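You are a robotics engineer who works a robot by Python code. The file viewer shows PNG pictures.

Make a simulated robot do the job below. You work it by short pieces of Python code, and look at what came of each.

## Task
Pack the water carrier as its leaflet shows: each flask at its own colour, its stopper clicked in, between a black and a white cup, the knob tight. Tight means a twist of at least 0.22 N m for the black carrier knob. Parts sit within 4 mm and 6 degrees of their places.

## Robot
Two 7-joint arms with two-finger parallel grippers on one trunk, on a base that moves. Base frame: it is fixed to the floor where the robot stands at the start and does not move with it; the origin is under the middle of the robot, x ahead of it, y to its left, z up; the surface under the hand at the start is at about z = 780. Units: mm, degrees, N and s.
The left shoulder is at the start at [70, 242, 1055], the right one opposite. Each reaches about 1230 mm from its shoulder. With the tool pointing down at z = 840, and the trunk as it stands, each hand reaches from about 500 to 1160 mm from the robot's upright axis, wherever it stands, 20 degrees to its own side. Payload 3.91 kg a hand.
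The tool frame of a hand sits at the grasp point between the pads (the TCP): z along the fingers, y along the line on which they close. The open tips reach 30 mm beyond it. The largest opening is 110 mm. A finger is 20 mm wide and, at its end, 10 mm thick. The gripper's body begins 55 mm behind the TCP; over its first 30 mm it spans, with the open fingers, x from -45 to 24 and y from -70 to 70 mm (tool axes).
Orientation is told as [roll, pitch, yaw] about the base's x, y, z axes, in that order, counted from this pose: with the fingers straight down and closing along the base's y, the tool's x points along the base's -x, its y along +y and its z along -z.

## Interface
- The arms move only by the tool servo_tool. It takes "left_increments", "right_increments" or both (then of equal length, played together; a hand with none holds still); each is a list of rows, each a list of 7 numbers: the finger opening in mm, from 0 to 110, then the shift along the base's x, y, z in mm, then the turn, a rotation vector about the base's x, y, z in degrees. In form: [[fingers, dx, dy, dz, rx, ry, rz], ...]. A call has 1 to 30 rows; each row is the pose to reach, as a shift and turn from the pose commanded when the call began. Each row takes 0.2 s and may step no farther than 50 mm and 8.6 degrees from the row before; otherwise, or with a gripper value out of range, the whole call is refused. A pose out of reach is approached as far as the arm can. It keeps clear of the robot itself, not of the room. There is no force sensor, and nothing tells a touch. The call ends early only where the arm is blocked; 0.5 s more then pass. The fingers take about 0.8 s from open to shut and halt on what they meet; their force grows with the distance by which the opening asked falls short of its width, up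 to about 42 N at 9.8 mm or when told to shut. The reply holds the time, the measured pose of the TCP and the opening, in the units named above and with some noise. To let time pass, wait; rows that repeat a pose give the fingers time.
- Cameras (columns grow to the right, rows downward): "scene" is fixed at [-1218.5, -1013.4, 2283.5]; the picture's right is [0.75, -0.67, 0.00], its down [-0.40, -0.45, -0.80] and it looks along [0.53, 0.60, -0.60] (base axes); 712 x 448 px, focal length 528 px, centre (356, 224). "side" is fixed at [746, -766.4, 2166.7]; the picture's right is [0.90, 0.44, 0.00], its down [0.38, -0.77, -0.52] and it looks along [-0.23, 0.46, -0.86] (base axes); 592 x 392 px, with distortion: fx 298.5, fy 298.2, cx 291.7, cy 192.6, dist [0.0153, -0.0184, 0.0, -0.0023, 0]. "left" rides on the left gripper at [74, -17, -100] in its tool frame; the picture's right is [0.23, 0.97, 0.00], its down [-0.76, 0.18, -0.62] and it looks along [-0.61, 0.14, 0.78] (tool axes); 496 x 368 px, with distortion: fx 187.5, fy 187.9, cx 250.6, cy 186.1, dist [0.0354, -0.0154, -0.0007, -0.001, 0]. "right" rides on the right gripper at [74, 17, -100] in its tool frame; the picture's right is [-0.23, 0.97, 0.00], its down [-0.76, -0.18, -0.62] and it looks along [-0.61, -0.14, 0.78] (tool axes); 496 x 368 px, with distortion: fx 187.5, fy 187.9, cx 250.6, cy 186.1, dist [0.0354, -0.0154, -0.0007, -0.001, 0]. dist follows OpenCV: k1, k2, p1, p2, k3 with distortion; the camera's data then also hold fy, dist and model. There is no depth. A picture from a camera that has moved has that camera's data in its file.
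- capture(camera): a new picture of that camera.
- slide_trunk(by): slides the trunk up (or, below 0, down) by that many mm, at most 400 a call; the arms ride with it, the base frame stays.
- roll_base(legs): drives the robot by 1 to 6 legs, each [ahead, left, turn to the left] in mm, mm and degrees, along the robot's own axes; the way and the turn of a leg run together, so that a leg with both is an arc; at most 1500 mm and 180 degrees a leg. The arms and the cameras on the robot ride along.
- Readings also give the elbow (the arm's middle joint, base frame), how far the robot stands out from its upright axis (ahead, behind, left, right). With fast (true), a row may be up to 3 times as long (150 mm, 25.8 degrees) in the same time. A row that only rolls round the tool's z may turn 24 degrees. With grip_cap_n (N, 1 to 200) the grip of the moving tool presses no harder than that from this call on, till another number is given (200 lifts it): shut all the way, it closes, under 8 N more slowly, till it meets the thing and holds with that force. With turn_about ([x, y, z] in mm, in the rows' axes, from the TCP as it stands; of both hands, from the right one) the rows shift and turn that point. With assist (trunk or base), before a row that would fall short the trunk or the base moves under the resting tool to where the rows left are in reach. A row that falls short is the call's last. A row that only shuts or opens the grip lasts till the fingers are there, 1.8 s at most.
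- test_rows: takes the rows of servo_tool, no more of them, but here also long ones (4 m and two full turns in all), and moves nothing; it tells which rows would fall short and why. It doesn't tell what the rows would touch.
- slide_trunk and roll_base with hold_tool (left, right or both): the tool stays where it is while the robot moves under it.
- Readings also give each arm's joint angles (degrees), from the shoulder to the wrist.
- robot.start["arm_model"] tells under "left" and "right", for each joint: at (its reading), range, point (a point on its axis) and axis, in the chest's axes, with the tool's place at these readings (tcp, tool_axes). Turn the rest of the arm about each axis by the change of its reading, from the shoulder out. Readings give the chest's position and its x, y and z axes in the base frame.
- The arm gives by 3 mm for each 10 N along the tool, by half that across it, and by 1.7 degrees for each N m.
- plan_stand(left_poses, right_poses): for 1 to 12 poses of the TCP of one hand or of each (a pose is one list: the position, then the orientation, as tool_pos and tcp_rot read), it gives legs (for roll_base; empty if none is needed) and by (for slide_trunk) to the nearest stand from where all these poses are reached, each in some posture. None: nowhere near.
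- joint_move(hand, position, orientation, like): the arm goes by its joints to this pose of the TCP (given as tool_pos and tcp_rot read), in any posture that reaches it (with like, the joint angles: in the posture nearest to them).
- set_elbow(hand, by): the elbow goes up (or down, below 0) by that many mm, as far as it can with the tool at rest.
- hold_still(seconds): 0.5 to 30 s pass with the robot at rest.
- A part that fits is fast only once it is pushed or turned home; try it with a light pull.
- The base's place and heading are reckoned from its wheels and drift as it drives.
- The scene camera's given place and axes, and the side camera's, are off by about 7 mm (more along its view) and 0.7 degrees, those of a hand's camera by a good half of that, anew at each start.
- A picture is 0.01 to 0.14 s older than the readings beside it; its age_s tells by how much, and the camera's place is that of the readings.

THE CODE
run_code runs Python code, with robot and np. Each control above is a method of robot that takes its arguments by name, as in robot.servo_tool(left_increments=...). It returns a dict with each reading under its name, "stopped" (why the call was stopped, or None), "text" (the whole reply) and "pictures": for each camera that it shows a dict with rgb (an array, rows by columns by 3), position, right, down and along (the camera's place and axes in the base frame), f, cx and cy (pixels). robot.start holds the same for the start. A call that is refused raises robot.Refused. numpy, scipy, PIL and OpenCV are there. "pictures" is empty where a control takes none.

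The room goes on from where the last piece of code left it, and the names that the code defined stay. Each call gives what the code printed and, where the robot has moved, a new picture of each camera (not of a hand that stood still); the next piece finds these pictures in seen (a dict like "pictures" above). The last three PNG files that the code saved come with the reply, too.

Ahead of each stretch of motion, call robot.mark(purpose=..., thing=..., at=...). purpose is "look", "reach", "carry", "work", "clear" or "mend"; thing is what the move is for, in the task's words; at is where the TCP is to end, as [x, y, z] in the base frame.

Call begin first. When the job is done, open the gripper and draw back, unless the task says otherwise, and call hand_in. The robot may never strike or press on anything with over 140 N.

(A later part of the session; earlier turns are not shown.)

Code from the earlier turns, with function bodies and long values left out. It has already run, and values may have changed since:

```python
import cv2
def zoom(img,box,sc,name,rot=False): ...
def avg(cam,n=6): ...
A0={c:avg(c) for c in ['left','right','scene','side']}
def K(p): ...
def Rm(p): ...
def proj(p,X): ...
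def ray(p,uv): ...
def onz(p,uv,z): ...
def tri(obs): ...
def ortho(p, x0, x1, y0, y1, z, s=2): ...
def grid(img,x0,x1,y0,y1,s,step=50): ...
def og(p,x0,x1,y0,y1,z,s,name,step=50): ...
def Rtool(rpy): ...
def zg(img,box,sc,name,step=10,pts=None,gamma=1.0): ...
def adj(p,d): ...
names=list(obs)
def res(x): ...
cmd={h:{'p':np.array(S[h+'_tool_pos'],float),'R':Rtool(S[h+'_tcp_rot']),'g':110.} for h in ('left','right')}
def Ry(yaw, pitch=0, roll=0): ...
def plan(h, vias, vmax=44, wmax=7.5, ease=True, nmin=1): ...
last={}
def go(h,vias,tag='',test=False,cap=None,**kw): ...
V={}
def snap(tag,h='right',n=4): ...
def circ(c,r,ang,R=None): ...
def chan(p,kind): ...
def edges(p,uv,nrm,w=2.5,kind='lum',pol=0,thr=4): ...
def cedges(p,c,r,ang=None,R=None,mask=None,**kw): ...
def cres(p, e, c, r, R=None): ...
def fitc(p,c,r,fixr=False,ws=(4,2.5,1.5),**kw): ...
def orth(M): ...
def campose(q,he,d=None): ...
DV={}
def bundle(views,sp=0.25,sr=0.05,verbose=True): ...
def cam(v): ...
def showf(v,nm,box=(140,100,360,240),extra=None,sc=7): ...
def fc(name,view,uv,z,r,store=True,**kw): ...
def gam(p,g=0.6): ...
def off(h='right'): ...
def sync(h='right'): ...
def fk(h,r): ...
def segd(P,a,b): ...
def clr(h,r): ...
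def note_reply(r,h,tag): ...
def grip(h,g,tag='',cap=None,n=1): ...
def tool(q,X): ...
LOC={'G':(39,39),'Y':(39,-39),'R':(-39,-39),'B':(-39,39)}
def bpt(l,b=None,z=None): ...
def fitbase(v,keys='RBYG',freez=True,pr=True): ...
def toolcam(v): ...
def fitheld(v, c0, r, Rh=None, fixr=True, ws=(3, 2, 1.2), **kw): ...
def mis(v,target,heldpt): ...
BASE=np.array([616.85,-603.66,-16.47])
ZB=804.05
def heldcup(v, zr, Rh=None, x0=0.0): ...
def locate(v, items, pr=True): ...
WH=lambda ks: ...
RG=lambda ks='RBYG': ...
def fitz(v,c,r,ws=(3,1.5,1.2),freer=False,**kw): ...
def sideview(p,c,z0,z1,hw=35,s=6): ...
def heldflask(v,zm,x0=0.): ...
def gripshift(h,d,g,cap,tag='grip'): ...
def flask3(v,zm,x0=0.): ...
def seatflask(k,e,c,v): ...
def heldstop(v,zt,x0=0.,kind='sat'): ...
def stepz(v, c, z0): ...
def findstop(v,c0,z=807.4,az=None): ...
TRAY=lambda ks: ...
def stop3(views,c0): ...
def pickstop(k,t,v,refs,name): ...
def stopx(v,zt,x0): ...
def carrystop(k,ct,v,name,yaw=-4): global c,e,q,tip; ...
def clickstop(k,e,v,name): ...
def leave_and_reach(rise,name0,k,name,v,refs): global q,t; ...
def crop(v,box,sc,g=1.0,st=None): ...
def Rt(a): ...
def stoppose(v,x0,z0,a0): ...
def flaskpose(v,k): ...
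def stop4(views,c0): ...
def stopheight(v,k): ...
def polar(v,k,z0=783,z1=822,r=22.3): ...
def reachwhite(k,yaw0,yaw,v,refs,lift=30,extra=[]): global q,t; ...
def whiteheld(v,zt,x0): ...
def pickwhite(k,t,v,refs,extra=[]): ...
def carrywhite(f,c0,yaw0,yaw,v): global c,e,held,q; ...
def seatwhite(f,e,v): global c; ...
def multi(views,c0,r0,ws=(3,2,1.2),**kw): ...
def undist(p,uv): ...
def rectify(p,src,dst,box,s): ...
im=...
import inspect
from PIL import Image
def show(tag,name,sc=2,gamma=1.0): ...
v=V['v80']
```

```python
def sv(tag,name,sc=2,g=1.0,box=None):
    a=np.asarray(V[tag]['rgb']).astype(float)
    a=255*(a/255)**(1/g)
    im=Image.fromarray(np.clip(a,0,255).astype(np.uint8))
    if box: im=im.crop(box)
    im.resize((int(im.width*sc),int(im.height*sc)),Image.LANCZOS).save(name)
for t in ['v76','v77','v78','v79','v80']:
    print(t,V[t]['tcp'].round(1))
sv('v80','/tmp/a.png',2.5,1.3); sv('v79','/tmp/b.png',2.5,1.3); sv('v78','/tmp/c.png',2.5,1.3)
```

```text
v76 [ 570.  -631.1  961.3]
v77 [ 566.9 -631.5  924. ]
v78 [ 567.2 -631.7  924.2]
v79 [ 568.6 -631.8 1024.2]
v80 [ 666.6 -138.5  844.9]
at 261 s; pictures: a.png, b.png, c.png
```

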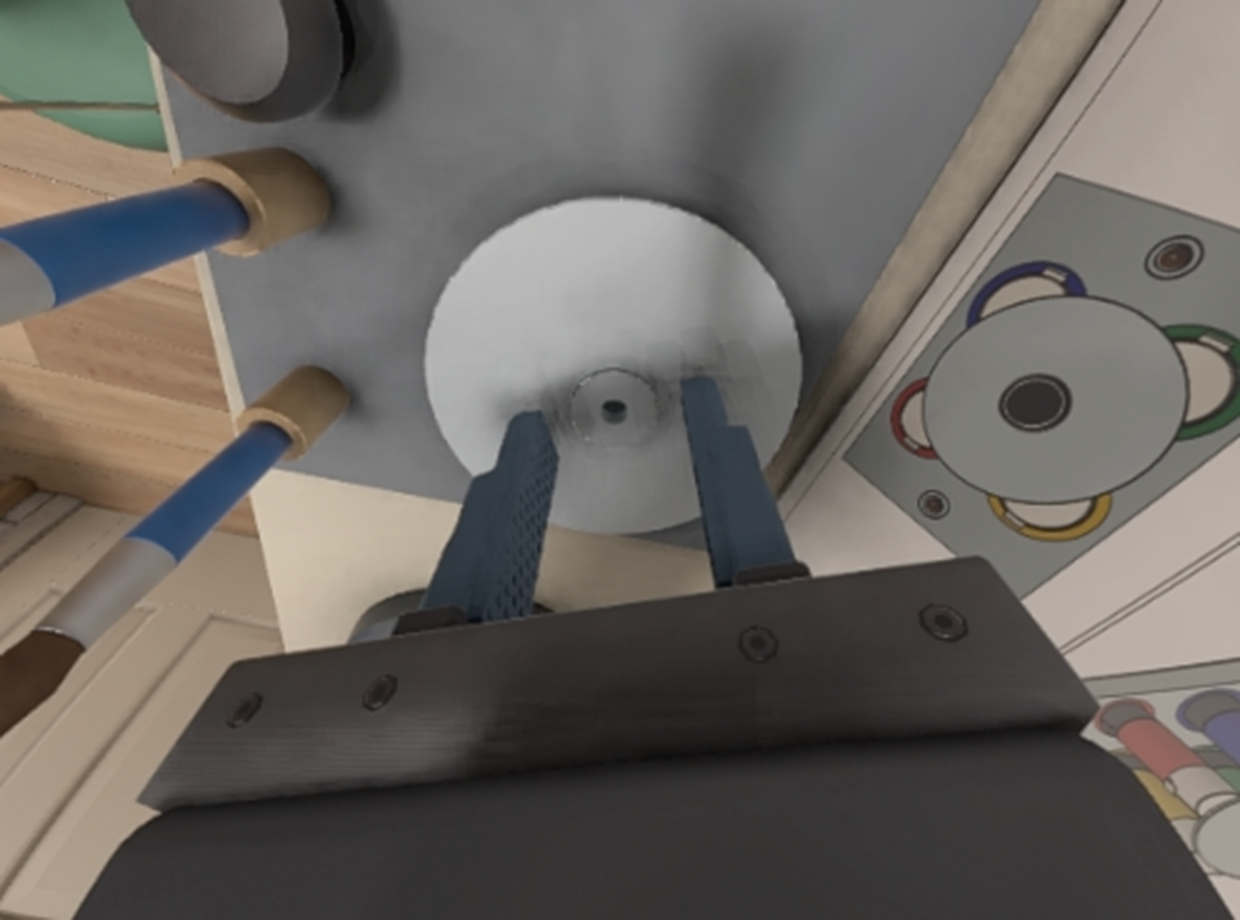

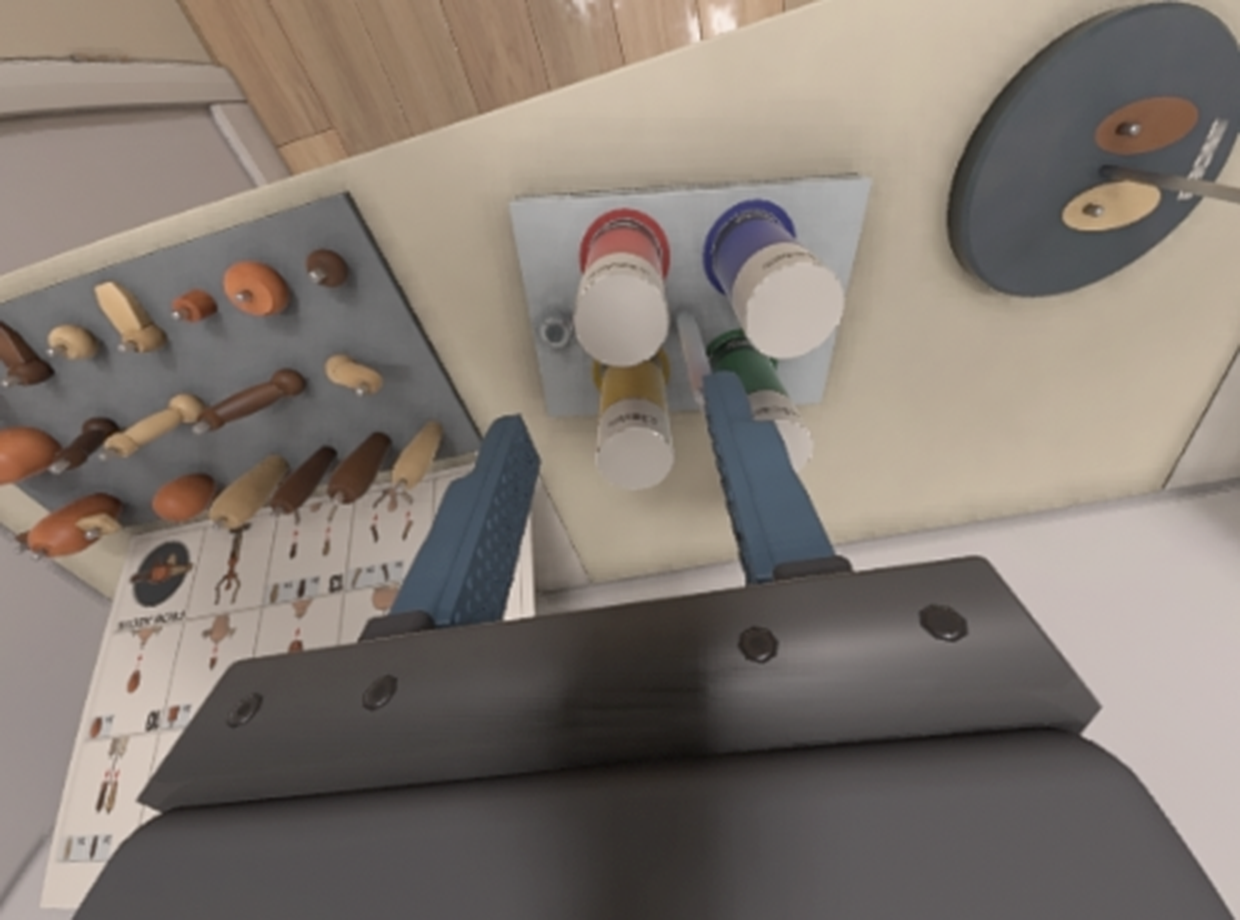

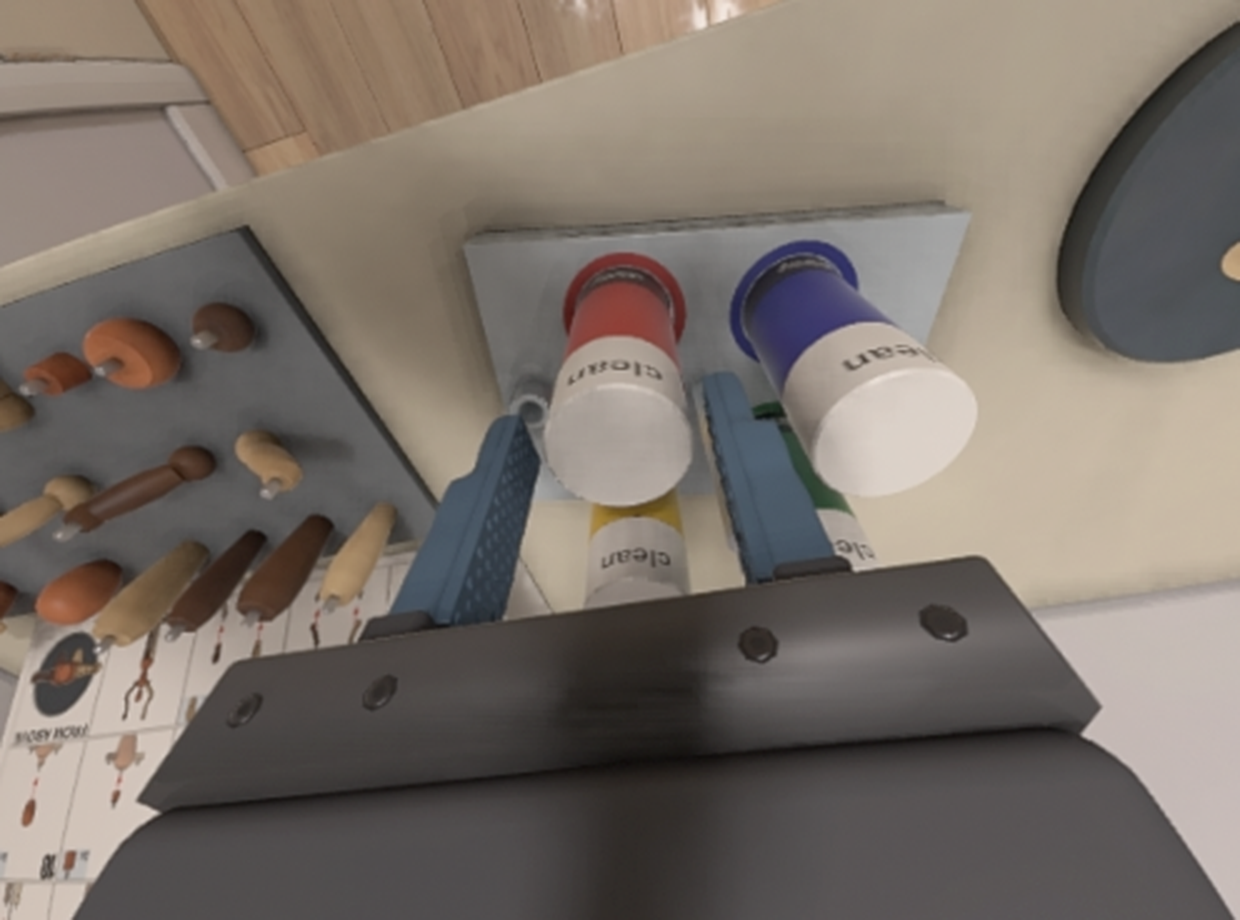

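```python
am=robot.start['arm_model']['right']
for k in am:
    print(k, am[k])
from scipy.spatial.transform import Rotation as Rot
print(cmd['right']['p'], cmd['right']['g'])
print(Ry(-16.5,20).round(3))
import dis
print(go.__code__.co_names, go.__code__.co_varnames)
print(LOC, BASE, ZB)
```

```text
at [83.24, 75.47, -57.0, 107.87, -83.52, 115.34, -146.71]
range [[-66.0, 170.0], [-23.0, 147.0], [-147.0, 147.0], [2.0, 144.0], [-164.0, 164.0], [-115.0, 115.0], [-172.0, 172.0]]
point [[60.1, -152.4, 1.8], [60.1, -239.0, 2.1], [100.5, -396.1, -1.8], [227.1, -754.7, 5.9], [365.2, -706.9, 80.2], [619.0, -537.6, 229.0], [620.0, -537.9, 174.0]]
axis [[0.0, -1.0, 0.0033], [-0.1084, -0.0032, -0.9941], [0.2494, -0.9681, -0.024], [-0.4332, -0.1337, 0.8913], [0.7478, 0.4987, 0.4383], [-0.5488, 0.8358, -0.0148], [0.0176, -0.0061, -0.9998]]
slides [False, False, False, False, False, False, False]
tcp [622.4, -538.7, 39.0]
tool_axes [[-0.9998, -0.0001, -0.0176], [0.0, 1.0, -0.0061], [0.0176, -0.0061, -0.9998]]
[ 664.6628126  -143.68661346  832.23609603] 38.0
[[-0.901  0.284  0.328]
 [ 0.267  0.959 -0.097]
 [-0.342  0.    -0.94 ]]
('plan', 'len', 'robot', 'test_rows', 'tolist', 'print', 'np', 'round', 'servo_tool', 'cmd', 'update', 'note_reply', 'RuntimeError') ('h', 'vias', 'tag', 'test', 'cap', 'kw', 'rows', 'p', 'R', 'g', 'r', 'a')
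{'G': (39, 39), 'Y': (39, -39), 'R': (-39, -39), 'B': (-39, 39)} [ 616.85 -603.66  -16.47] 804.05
at 261 s; pictures: none, as the robot has not moved
```

```python
from scipy.optimize import least_squares
AM=robot.start['arm_model']['right']
def fk(q,chest=np.array([14.1,-1.5,1364.5]),AM=AM):
    R=np.eye(3); t=np.zeros(3); pts=[]
    for i in range(7):
        a=np.array(AM['axis'][i]); a=a/np.linalg.norm(a); p=np.array(AM['point'][i])
        pts.append(R@p+t+chest)
        Ri=Rot.from_rotvec(a*np.radians(q[i]-AM['at'][i])).as_matrix()
        t=R@(p-Ri@p)+t; R=R@Ri
    return R@np.array(AM['tcp'])+t+chest, R@np.array(AM['tool_axes']).T, np.array(pts)
q0=np.array([59.0, 42.0, -88.5, 106.7, -118.6, 78.4, -47.8])
p,R,pts=fk(q0); print(p.round(1),R.round(2),pts.round(0))
def RC(lam,th):
    l,t=np.radians([lam,th])
    z=-np.array([np.sin(t)*np.cos(l),np.sin(t)*np.sin(l),np.cos(t)])
    x=np.array([-np.cos(t)*np.cos(l),-np.cos(t)*np.sin(l),np.sin(t)])
    return np.column_stack([x,np.cross(z,x),z])
rng=np.array(AM['range'])
def ik(p,R,q0,chest=np.array([14.1,-1.5,1364.5]),w=0.02):
    def f(q):
        a,b,_=fk(q,chest)
        return np.r_[(a-p), np.degrees(Rot.from_matrix(b@R.T).as_rotvec())*3, w*(q-q0)]
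    s=least_squares(f,np.clip(q0,rng[:,0]+3.1,rng[:,1]-3.1),bounds=(rng[:,0]+3,rng[:,1]-3))
    return s.x, np.linalg.norm(s.fun[:6])
for k,ls in [('R',[-106.5,-151,-196.5]),('Y',[-16.5,-61,-106.5]),('B',[-242,-196.5]),('G',[-16.5,6,28.5])]:
    c=np.r_[bpt(LOC[k])[:2],812]
    for lam in ls:
        R=RC(lam,42); p=c-R@np.array([-5,0,30])
        best=min((ik(p,R,q0+np.array([0,0,0,0,0,0,d])) for d in (0,-100,100,200)),key=lambda s:round(s[1]))
        print(k,lam,best[0].round(0),round(best[1],1),fk(best[0])[2][[3,5]].round(0).tolist())
```

```text
[ 665.7 -141.7  846.7] [[-0.43  0.9   0.02]
 [ 0.9   0.43 -0.01]
 [-0.01  0.02 -1.  ]] [[  74. -154. 1366.]
 [  74. -241. 1367.]
 [ 178. -349. 1306.]
 [ 442. -576. 1152.]
 [ 532. -447. 1104.]
 [ 662. -141. 1037.]
 [ 663. -141.  982.]]
R -106.5 [  41.   84.  -81.   89.  -39.   48. -106.] 0.0 [[143.0, -774.0, 1299.0], [528.0, -768.0, 979.0]]
R -151 [ 47.  89. -94. 103. -43.   7. -68.] 0.1 [[104.0, -781.0, 1338.0], [443.0, -699.0, 979.0]]
R -196.5 [ -16.   18.   28.  114. -155.   65.   -1.] 0.0 [[-30.0, -428.0, 869.0], [431.0, -589.0, 979.0]]
Y -16.5 [  54.   59.  -78.   63.  -84.  105. -161.] 0.0 [[329.0, -687.0, 1194.0], [781.0, -693.0, 979.0]]
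Y -61 [  42.   65.  -64.   64.  -65.   91. -129.] 0.0 [[262.0, -717.0, 1189.0], [713.0, -778.0, 979.0]]
Y -106.5 [  34.   76.  -66.   78.  -45.   56. -101.] 0.0 [[179.0, -758.0, 1244.0], [602.0, -790.0, 979.0]]
B -242 [  35.   71.  -74.  115. -161.   84.  121.] 0.0 [[204.0, -741.0, 1204.0], [523.0, -429.0, 979.0]]
B -196.5 [ -20.   31.   13.  117. -161.   61.   23.] 1.1 [[-44.0, -527.0, 922.0], [453.0, -516.0, 979.0]]
G -16.5 [  54.   56.  -77.   67.  -83.  105. -154.] 0.0 [[348.0, -670.0, 1182.0], [803.0, -618.0, 979.0]]
G 6 [  61.   55.  -89.   71.  -90.  105. -169.] 0.3 [[374.0, -663.0, 1206.0], [808.0, -562.0, 979.0]]
G 28.5 [  48.   54.  -69.   77. -115.  112.  169.] 14.7 [[343.0, -658.0, 1150.0], [791.0, -514.0, 979.0]]
at 261 s; pictures: none, as the robot has not moved
```

```python
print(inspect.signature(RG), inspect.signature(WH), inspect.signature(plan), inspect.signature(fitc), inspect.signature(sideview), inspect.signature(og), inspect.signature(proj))
print(RG('RB')); print(WH(['R','B']))
print(locate(V['v79'],RG('RB')+WH(['R','B'])))
print(locate(V['v78'],RG('RB')+WH(['R','B'])))
W={k:np.array(bpt(LOC[k]))[:2] for k in LOC}; print(W)
path=[(np.array([664,-145,900.]),None,None),(np.array([655,-215,1050.]),None,50),(np.array([625,-440,1060.]),Ry(-35),58),(np.r_[W['R']+[3,25],1005],Ry(-18),58),(np.r_[W['R'],955],Ry(-16.5),58)]
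go('right',path,test=True)
```

```text
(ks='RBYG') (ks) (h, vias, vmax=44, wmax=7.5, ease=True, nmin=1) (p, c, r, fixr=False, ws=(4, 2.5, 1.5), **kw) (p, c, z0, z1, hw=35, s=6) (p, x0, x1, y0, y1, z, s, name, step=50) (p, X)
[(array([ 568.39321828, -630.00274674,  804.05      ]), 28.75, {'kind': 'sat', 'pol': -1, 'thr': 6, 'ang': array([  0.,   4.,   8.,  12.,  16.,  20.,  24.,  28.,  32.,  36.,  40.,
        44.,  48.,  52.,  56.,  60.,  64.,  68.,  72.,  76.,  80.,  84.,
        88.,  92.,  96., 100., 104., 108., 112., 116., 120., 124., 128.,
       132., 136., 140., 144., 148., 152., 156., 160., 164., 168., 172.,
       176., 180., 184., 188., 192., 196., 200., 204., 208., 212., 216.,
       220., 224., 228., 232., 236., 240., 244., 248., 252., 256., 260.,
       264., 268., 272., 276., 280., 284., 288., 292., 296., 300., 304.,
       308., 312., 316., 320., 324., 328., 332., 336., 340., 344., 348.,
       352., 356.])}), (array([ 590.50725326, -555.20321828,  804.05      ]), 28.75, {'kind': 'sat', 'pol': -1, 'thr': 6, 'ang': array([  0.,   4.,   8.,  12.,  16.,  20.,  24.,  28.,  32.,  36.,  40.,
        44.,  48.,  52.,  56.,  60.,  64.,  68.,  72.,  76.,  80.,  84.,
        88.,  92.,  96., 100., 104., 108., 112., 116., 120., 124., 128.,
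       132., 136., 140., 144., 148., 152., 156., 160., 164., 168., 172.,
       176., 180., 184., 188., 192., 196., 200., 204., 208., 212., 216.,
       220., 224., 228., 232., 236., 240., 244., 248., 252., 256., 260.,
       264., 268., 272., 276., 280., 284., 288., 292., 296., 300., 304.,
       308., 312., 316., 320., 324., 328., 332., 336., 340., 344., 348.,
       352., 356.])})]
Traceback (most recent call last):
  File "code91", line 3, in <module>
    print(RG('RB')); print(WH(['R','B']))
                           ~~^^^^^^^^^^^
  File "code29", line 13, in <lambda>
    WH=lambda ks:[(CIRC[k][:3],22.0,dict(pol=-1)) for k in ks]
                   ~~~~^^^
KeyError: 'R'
at 261 s; pictures: none, as the robot has not moved
```

```python
W={k:np.array(bpt(LOC[k]))[:2] for k in LOC}
print(locate(V['v79'],RG('RB')))
path=[(np.array([664,-145,900.]),None,None),(np.array([655,-215,1050.]),None,50),(np.array([625,-440,1060.]),Ry(-35),58),(np.r_[W['R']+[3,25],1005],Ry(-18),58),(np.r_[W['R'],955],Ry(-16.5),58)]
go('right',path,test=True)
```

```text
Traceback (most recent call last):
  File "code92", line 3, in <module>
    print(locate(V['v79'],RG('RB')))
          ~~~~~~^^^^^^^^^^^^^^^^^^^
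  File "code29", line 4, in locate
    q=V[v]; d=np.zeros(6)
      ~^^^
TypeError: unhashable type: 'dict'
at 261 s; pictures: none, as the robot has not moved
```

```python
print(locate('v79',RG('RB')))
print(locate('v78',RG('RB')))
path=[(np.array([664,-145,900.]),None,None),(np.array([655,-215,1050.]),None,50),(np.array([625,-440,1060.]),Ry(-35),58),(np.r_[W['R']+[3,25],1005],Ry(-18),58),(np.r_[W['R'],955],Ry(-16.5),58)]
go('right',path,test=True)
```

```text
v79 shift [-1.41  0.15  0.43] tcp [ 567.19 -631.65 1024.63] n 116 116 0.12
[ 567.19105823 -631.64733236 1024.62655298]
v78 shift [-0.33 -0.1   1.05] tcp [ 566.87 -631.8   925.25] n 122 122 0.11
[ 566.87248999 -631.79541546  925.25374014]
19 every row is in reach
at 261 s; pictures: scene, side
```

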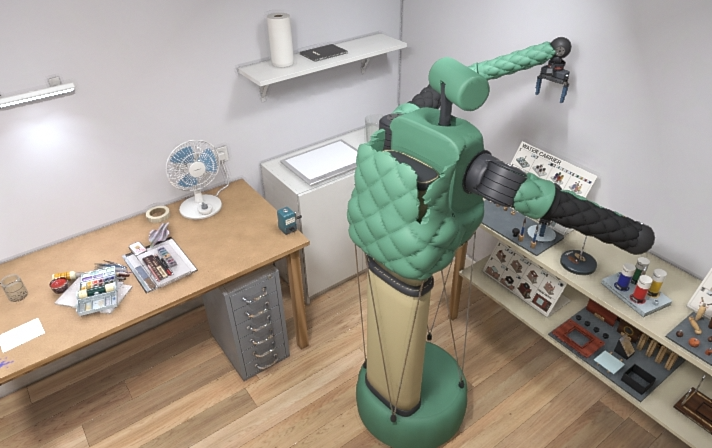

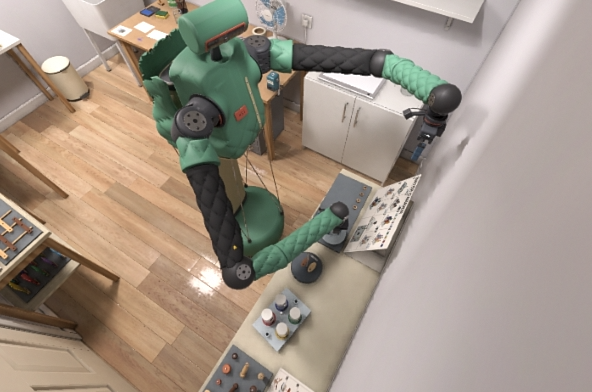

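```python
robot.mark(purpose='mend',thing='red flask with its black and white cup: handles outward',at=[float(W['R'][0]),float(W['R'][1]),893])
go('right',path,'hoverR')
snap('v82'); t=locate('v82',RG('RB'))
sv('v82','/tmp/a.png',2.5,1.3)
```

```text
Traceback (most recent call last):
  File "code7", line 53, in go
    note_reply(r,h,tag)
    ~~~~~~~~~~^^^^^^^^^
  File "code19", line 20, in note_reply
    print(tag,'t',r['clock'],'pos',pos,'err',np.round(pos-cmd[h]['p'],1),'rot',r[h+'_tcp_rot'],'rerr',np.round(e,1),'w',r[h+'_gripper_width'],'J',np.round(r[h+'_joint angles']).astype(int),'elb',np.round(r[h+'_elbow']).astype(int),'rod',clr(h,r),'chest',r['chest position'][2],'STOP:' if r['stopped'] else '',r['stopped'] or '')
                                                                                                                                                                                                                                             ~~~^^^^^
  File "code19", line 13, in clr
    p=fk(h,r); return round(min(segd(ROD,p[i],p[i+1]) for i in(2,3,4)))
  File "code90", line 8, in fk
    pts.append(R@p+t+chest)
               ~~~~~^~~~~~
TypeError: unsupported operand type(s) for +: 'float' and 'dict'
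at 265 s; pictures: scene, right, side
```

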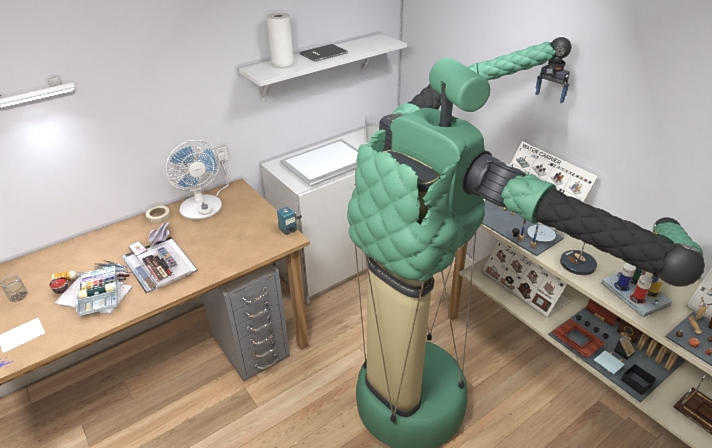

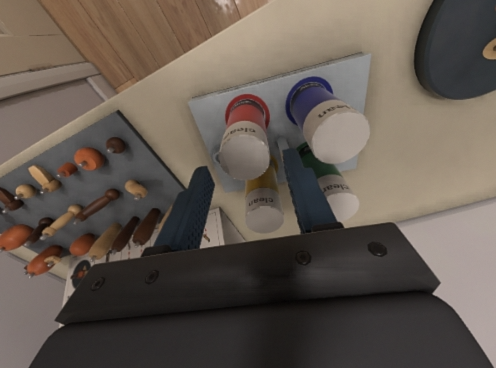

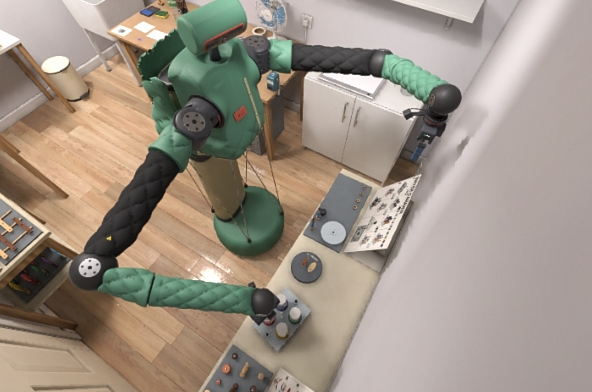

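```python
fkq=fk
def fk(h,r):
    A=robot.start['arm_model'][h]; q=r[h+'_joint angles']
    _,_,P=fkq(np.array(q),np.zeros(3),A)
    C=np.array(r['chest axes']).T
    return P@C.T+np.array(r['chest position'])
def ik(p,R,q0,chest=np.array([14.1,-1.5,1364.5]),w=0.02):
    def f(q):
        a,b,_=fkq(q,chest)
        return np.r_[(a-p), np.degrees(Rot.from_matrix(b@R.T).as_rotvec())*3, w*(q-q0)]
    s=least_squares(f,np.clip(q0,JR[:,0]+3.1,JR[:,1]-3.1),bounds=(JR[:,0]+3,JR[:,1]-3))
    return s.x, np.linalg.norm(s.fun[:6])
JR=np.array(robot.start['arm_model']['right']['range'])
import types
mine={'R','p','c','k','W','AM','rng','ik','q0','pts','show','sv','am','Rot','best','lam','ls','v','t','path','n','r','RC','fk'}
for n_,f_ in list(globals().items()):
    if isinstance(f_,types.FunctionType):
        def names(co):
            s=set(co.co_names)
            for x in co.co_consts:
                if isinstance(x,types.CodeType): s|=names(x)
            return s
        u=names(f_.__code__)&mine
        if u: print(n_,u,f_.__code__.co_filename)
print(last['r']['text'][:900]); print(cmd['right'], clr('right',last['r']))
snap('v82'); t=locate('v82',RG('RB'))
sv('v82','/tmp/a.png',2.5,1.3)
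```

```text
Rtool {'Rot'} code4
adj {'Rot'} code6
Ry {'Rot'} code7
plan {'Rot'} code7
note_reply {'Rot'} code19
campose {'Rot'} code11
clr {'fk'} code19
carrystop {'c'} code62
clickstop {'c'} code63
leave_and_reach {'t'} code64
Rt {'Rot'} code69
reachwhite {'t'} code75
carrywhite {'c'} code75
seatwhite {'c'} code76
ik {'Rot'} code95
fkq {'Rot'} code90
clock: 265.2
left_tool_pos: [847.3, 56.9, 1367.3]
left_tcp_rot: [0.0, 0.1, 0.0]
left_gripper_width: 109.9
left_joint angles: [87.6, 24.8, -64.3, 86.2, 85.6, -114.3, 60.0]
left_elbow: [574.4, 435.8, 1358.9]
right_tool_pos: [569.2, -629.2, 952.9]
right_tcp_rot: [0.3, 0.1, -16.6]
right_gripper_width: 57.6
right_joint angles: [58.7, 87.8, -82.1, 110.2, -99.7, 68.2, -139.3]
right_elbow: [123.7, -783.3, 1339.6]
right joints allow a turn about the tool's z of: [310.0, -30.0]
trunk travel left (down, up): [-810.0, 130.0]
robot x, y, heading: [-0.5, 2.0, -0.5]
stands out: [912.0, 270.0, 530.0, 864.0]
chest position: [12.5, -5.2, 1363.8]
chest axes: [[1.0, -0.0002, -0.0088], [0.0002, 1.0, 0.0037], [0.0088, -0.0037, 1.0]]
{'p': array([ 568.39321828, -630.00274674,  955.        ]), 'R': array([[-0.95881973,  0.28401534,  0.        ],
       [ 0.28401534,  0.95881973,  0.        ],
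       [ 0.        ,  0.        , -1.        ]]), 'g': 58.0} 324
v82 shift [0. 0. 0.] tcp [ 664.6 -143.5  833. ] n 3 3 0.0
at 265 s; pictures: a.png
```

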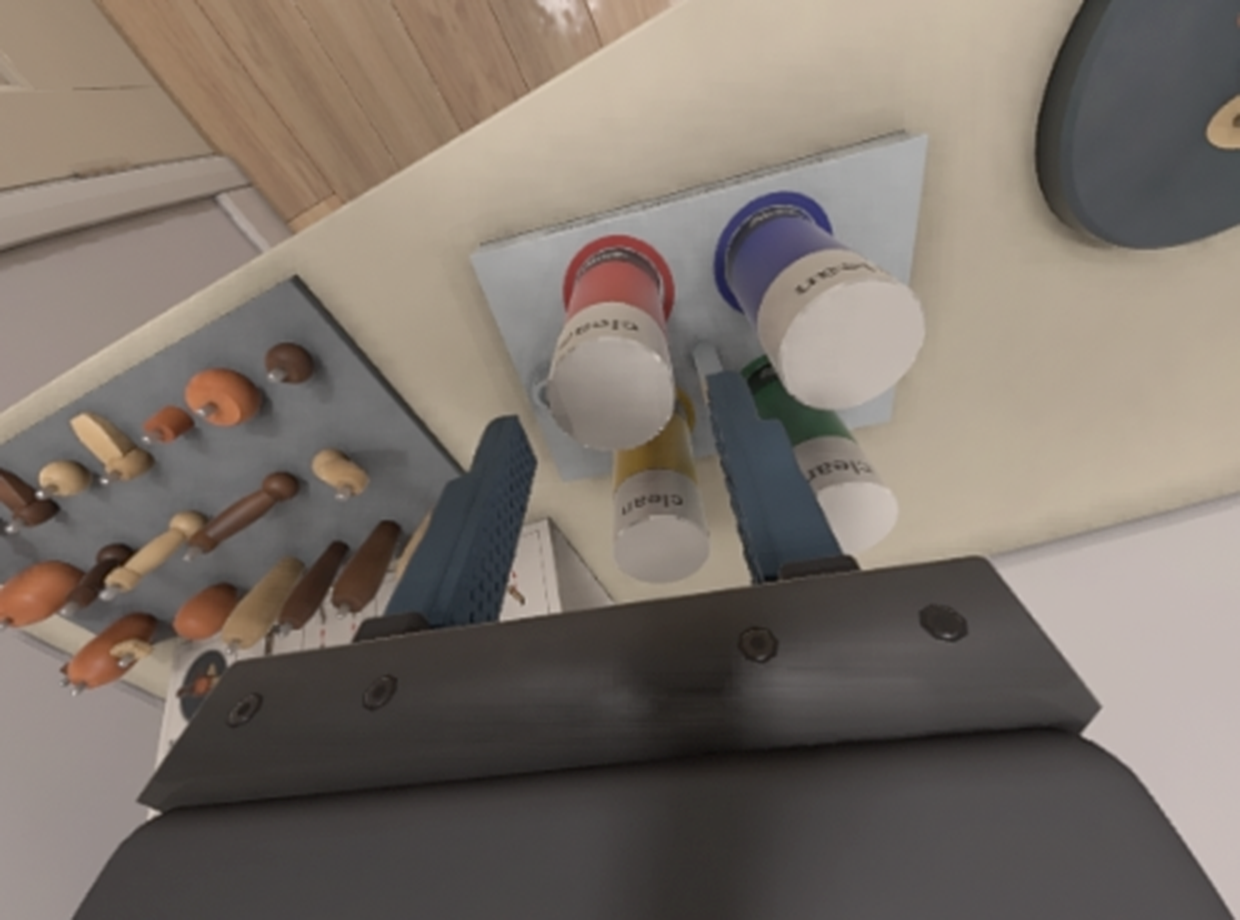

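```python
note_reply(last['r'],'right','hoverR')
snap('v82'); t=locate('v82',RG('RB'))
from scipy.ndimage import map_coordinates
def unwrap(tag,c,z0,z1,r=22.0,a0=-90,a1=90,s=4,d=None,az=None):
    # picture of a cylinder's wall, azimuth (base frame) to the right, about the azimuth that faces the camera
    q=cam(V[tag]) if False else None
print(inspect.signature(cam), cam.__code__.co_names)
q=cam('v82') if True else None
print(q.keys())
```

```text
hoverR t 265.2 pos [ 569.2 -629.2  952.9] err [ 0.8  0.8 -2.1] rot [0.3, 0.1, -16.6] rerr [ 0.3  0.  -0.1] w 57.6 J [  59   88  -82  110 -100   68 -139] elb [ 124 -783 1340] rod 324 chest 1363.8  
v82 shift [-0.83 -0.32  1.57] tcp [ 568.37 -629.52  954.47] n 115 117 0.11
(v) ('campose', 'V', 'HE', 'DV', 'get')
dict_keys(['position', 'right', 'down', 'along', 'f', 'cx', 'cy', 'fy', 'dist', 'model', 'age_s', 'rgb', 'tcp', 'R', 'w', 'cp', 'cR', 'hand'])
at 265 s; pictures: none, as the robot has not moved
```

```python
from PIL import ImageDraw
def camt(tag,t=None):
    q=dict(cam(tag))
    if t is not None: q['position']=q['position']+(np.array(t)-q['tcp'])
    return q
def unwrap(q,c,z0=803,z1=913,r=22.0,half=80,s=4,az=None,g=1.4):
    if az is None: az=np.degrees(np.arctan2(*(q['position'][:2]-c[:2])[::-1]))
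    A=az+np.arange(-half,half,0.25*4/s*1.0); Z=np.arange(z1,z0,-1/s)
    AA,ZZ=np.meshgrid(np.radians(A),Z)
    X=np.stack([c[0]+r*np.cos(AA),c[1]+r*np.sin(AA),ZZ],-1).reshape(-1,3)
    uv=np.asarray(proj(q,X))
    im=np.stack([map_coordinates(q['rgb'][...,i].astype(float),[uv[:,1],uv[:,0]],order=3,mode='nearest') for i in range(3)],-1).reshape(len(Z),len(A),3)
    return A,Z,im
def uwimg(q,c,name=None,g=1.4,**kw):
    A,Z,im=unwrap(q,c,**kw)
    I=Image.fromarray(np.clip(255*(np.clip(im,0,255)/255)**(1/g),0,255).astype(np.uint8)); d=ImageDraw.Draw(I)
    for a in range(-360,361,10):
        if A[0]<=a<=A[-1]:
            x=np.searchsorted(A,a); d.line([x,I.height//2-8,x,I.height//2+8],fill=(0,255,0)); d.text((x-8,I.height//2+10),str(a%360),fill=(0,255,0))
    if name: I.save(name)
    return I
def cat(Is,name):
    o=Image.new('RGB',(sum(i.width for i in Is),max(i.height for i in Is))); x=0
    for i in Is: o.paste(i,(x,0)); x+=i.width
    o.save(name)
q=camt('v82',t)
cat([uwimg(q,W['R']),uwimg(q,W['B'])],'/tmp/a.png')
q=camt('v78',locate('v78',RG('RB')))
cat([uwimg(q,W['R']),uwimg(q,W['B'])],'/tmp/b.png')
```

```text
v78 shift [-0.33 -0.1   1.05] tcp [ 566.87 -631.8   925.25] n 122 122 0.11
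at 265 s; pictures: a.png, b.png
```

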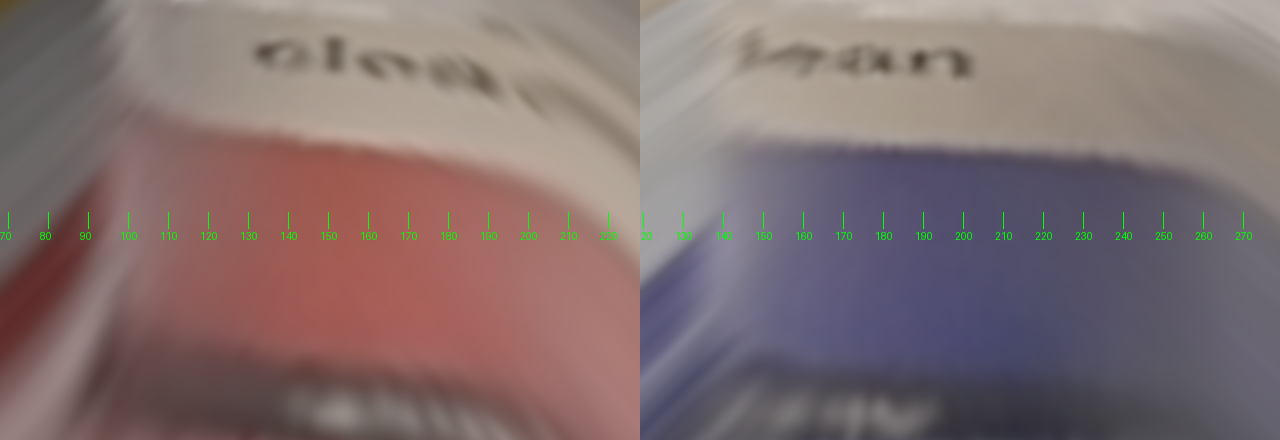

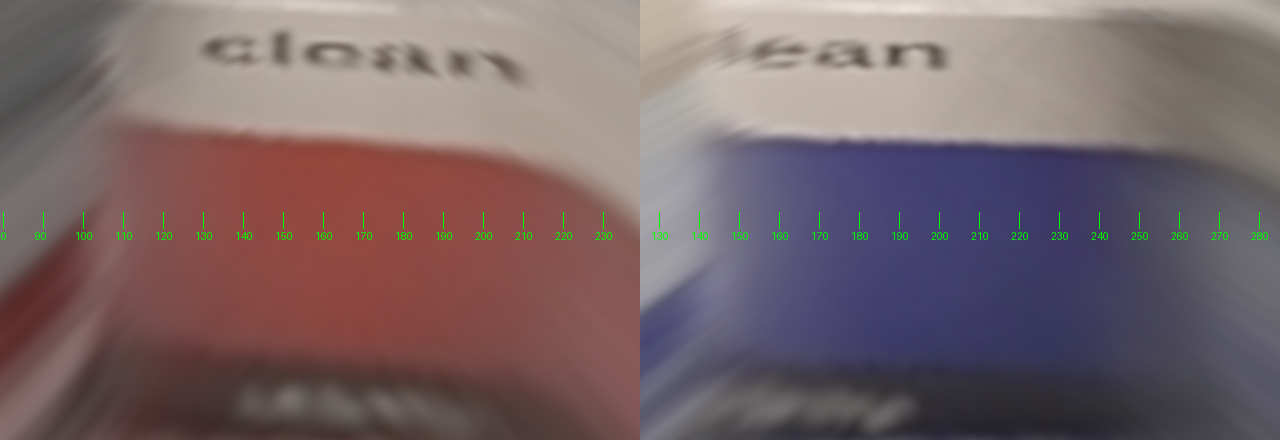

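```python
go('right',[(np.r_[W['R']+[0,-0.3],892],None,None)],'downR')
snap('v83'); t=locate('v83',RG('RB'))
sv('v83','/tmp/a.png',2.5,1.3)
```

```text
downR t 266.2 pos [ 568.1 -629.3  892.9] err [-0.3  1.   0.9] rot [0.2, 0.1, -16.6] rerr [ 0.2  0.  -0.1] w 57.6 J [  59   85  -88  107 -102   63 -139] elb [ 144 -777 1324] rod 297 chest 1363.5  
v83 shift [-0.46 -0.22  0.41] tcp [ 567.64 -629.52  893.31] n 119 122 0.13
at 266 s; pictures: scene, right, side, a.png
```

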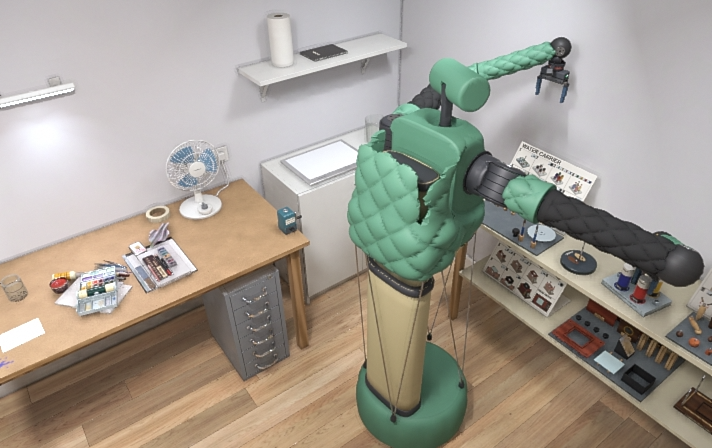

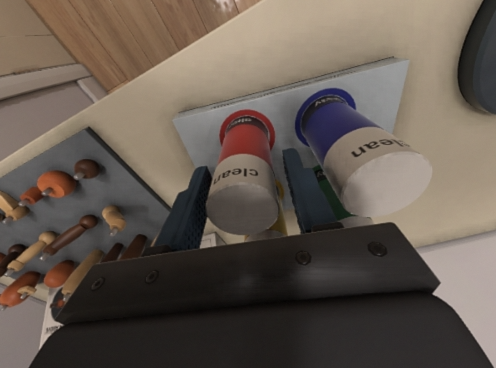

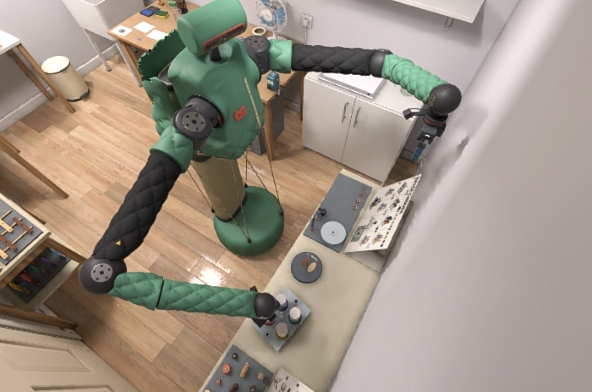

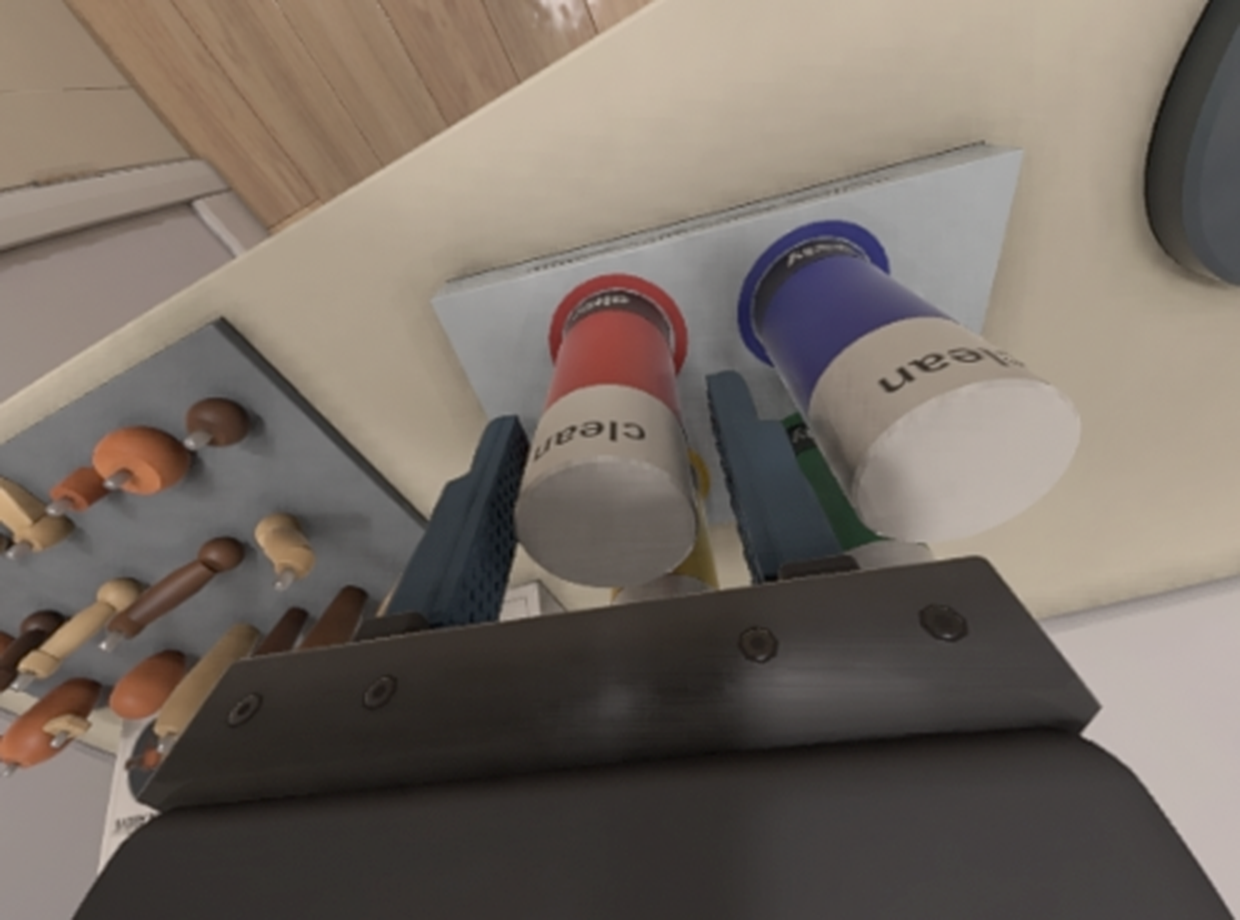

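```python
grip('right',0,'gripR',cap=30)
snap('v84'); t84=locate('v84',RG('RB'))
p0=cmd['right']['p'].copy()
go('right',[(p0+[0.3,-0.2,-3],Ry(-18),None),(p0+[0.3,-0.2,-3],Ry(-46.5),None)],'turn30')
snap('v85'); t85=locate('v85',RG('RB'))
cat([uwimg(camt('v84',t84),W['R'],az=150),uwimg(camt('v85',t85),W['R'],az=120)],'/tmp/b.png')
sv('v85','/tmp/a.png',2.5,1.3)
```

```text
gripR t 267.1 pos [ 567.8 -629.3  892.9] err [-0.6  1.   0.9] rot [0.1, -0.1, -16.5] rerr [ 0.1 -0.1  0. ] w 43.3 J [  59   85  -88  107 -102   62 -138] elb [ 142 -780 1324] rod 297 chest 1363.5  
v84 shift [-0.45 -0.22  0.61] tcp [ 567.35 -629.52  893.51] n 119 126 0.12
turn30 t 268.8 pos [ 568.6 -629.4  892.7] err [-0.1  1.1  3.7] rot [0.2, 0.1, -46.4] rerr [ 0.2 -0.1  0.1] w 43.3 J [  58   85  -87  107 -102   63 -109] elb [ 142 -777 1322] rod 298 chest 1364.4  
v85 shift [-0.65 -0.24  0.72] tcp [ 567.95 -629.64  893.42] n 111 113 0.15
at 269 s; pictures: scene, right, side, b.png, a.png
```

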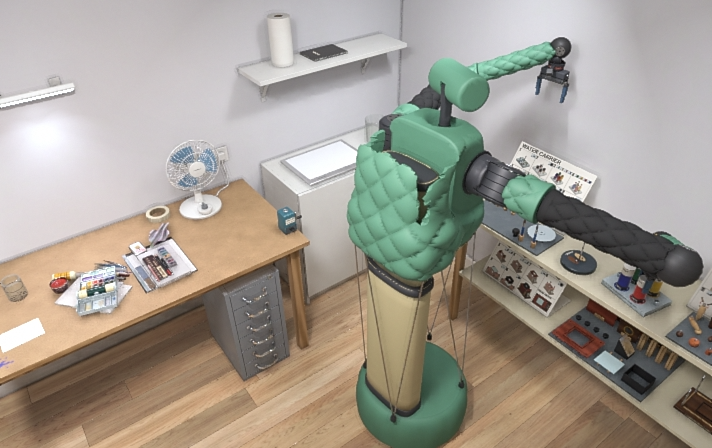

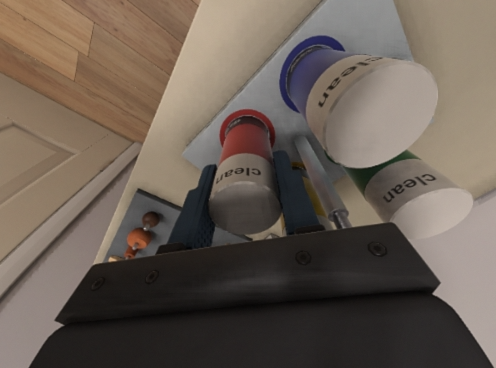

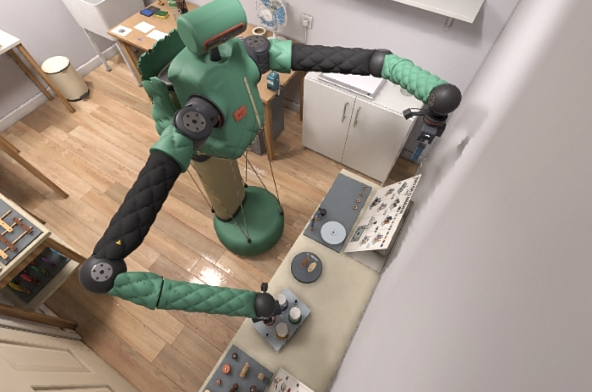

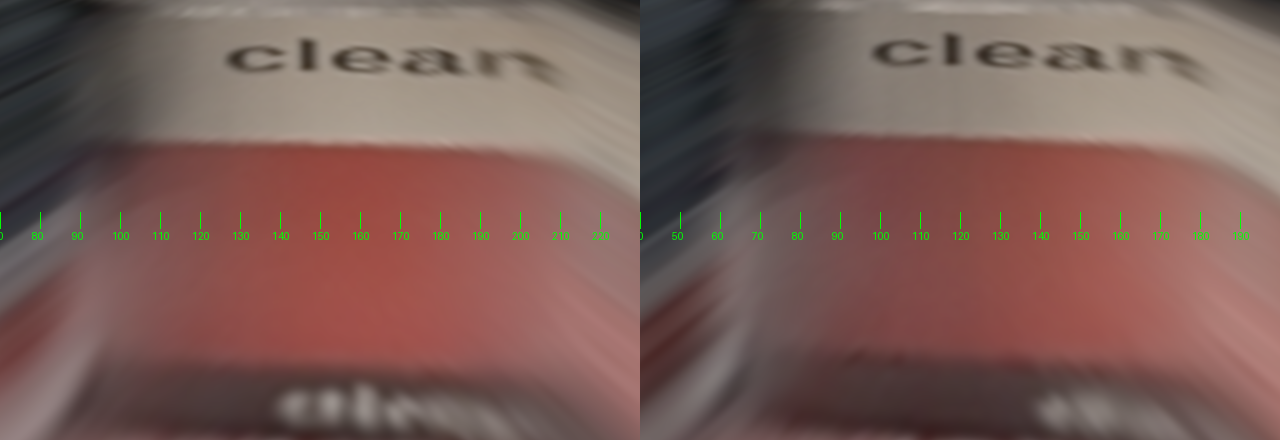

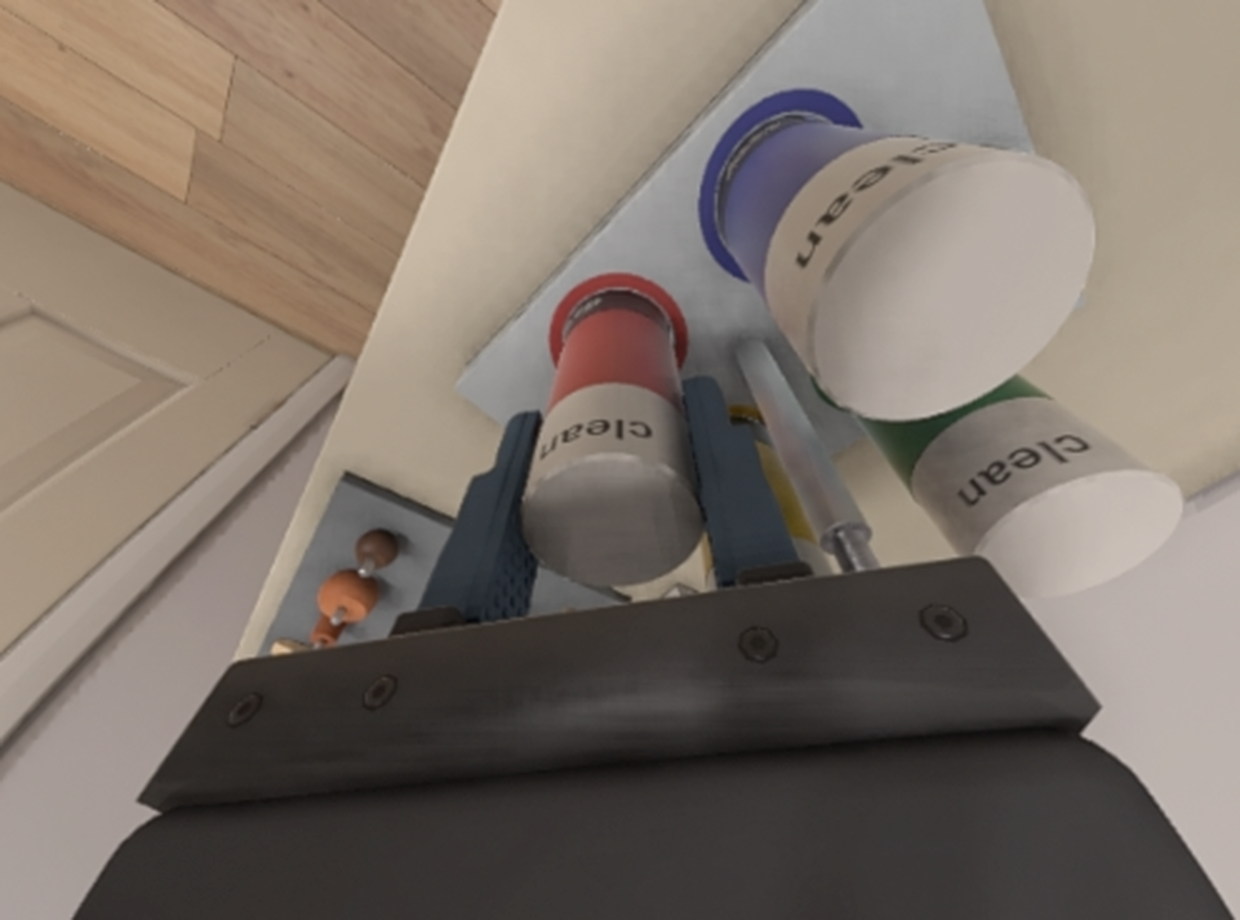

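```python
TH=42.0; HB=812.0
def poseC(k,lam,back=0.0,side=0.0,th=None,d=(0,0,0)):
    Rm=RC(lam,th or TH); c_=np.r_[W[k],HB]+np.array(d)
    return c_-Rm@np.array([-5,-side,30+back]),Rm
def rowsof(poses,g=58):
    P0,R0=cmd['right']['p'],cmd['right']['R']
    return [[g,*(P-P0),*np.degrees(Rot.from_matrix(Rm@R0.T).as_rotvec())] for P,Rm in poses]
up=(np.r_[W['R'],990],Ry(-16.5))
seq=[up,poseC('G',-20,back=130),poseC('G',-20,back=60),poseC('G',-20),poseC('G',-10),poseC('G',0),poseC('G',5),poseC('G',10),poseC('G',15),poseC('G',20),poseC('G',25)]
print(robot.test_rows(right_increments=np.array(rowsof(seq)).tolist())['text'][:1200])
seq=[up,poseC('Y',-16.5,back=130),poseC('Y',-16.5)]+[poseC('Y',l) for l in (-39,-61,-84,-106.5)]+[poseC('Y',-106.5,back=70),poseC('R',-106.5,back=70),poseC('R',-106.5)]+[poseC('R',l) for l in np.arange(-121.5,-197,-15)]+[poseC('R',-196.5,back=70),poseC('B',-196.5,back=70),poseC('B',-196.5)]+[poseC('B',l) for l in (-211,-226,-241)]
print(robot.test_rows(right_increments=np.array(rowsof(seq)).tolist())['text'][:1200])
```

```text
right hand would fall short: row 9, 10, 11 (row 9: joint 7 at its end (1 is at the shoulder); short by 1.0 mm and 3.0 degrees; another posture of the arm reaches the last pose; with assist the robot looks for a place from which the rows are in reach)
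right hand would fall short: row 14, 20, 21, 22 (row 14: the arm can't take that pose from this posture; short by 3.0 mm and 11.0 degrees; another posture of the arm reaches the last pose; with assist the robot looks for a place from which the rows are in reach)
at 269 s; pictures: scene, side
```

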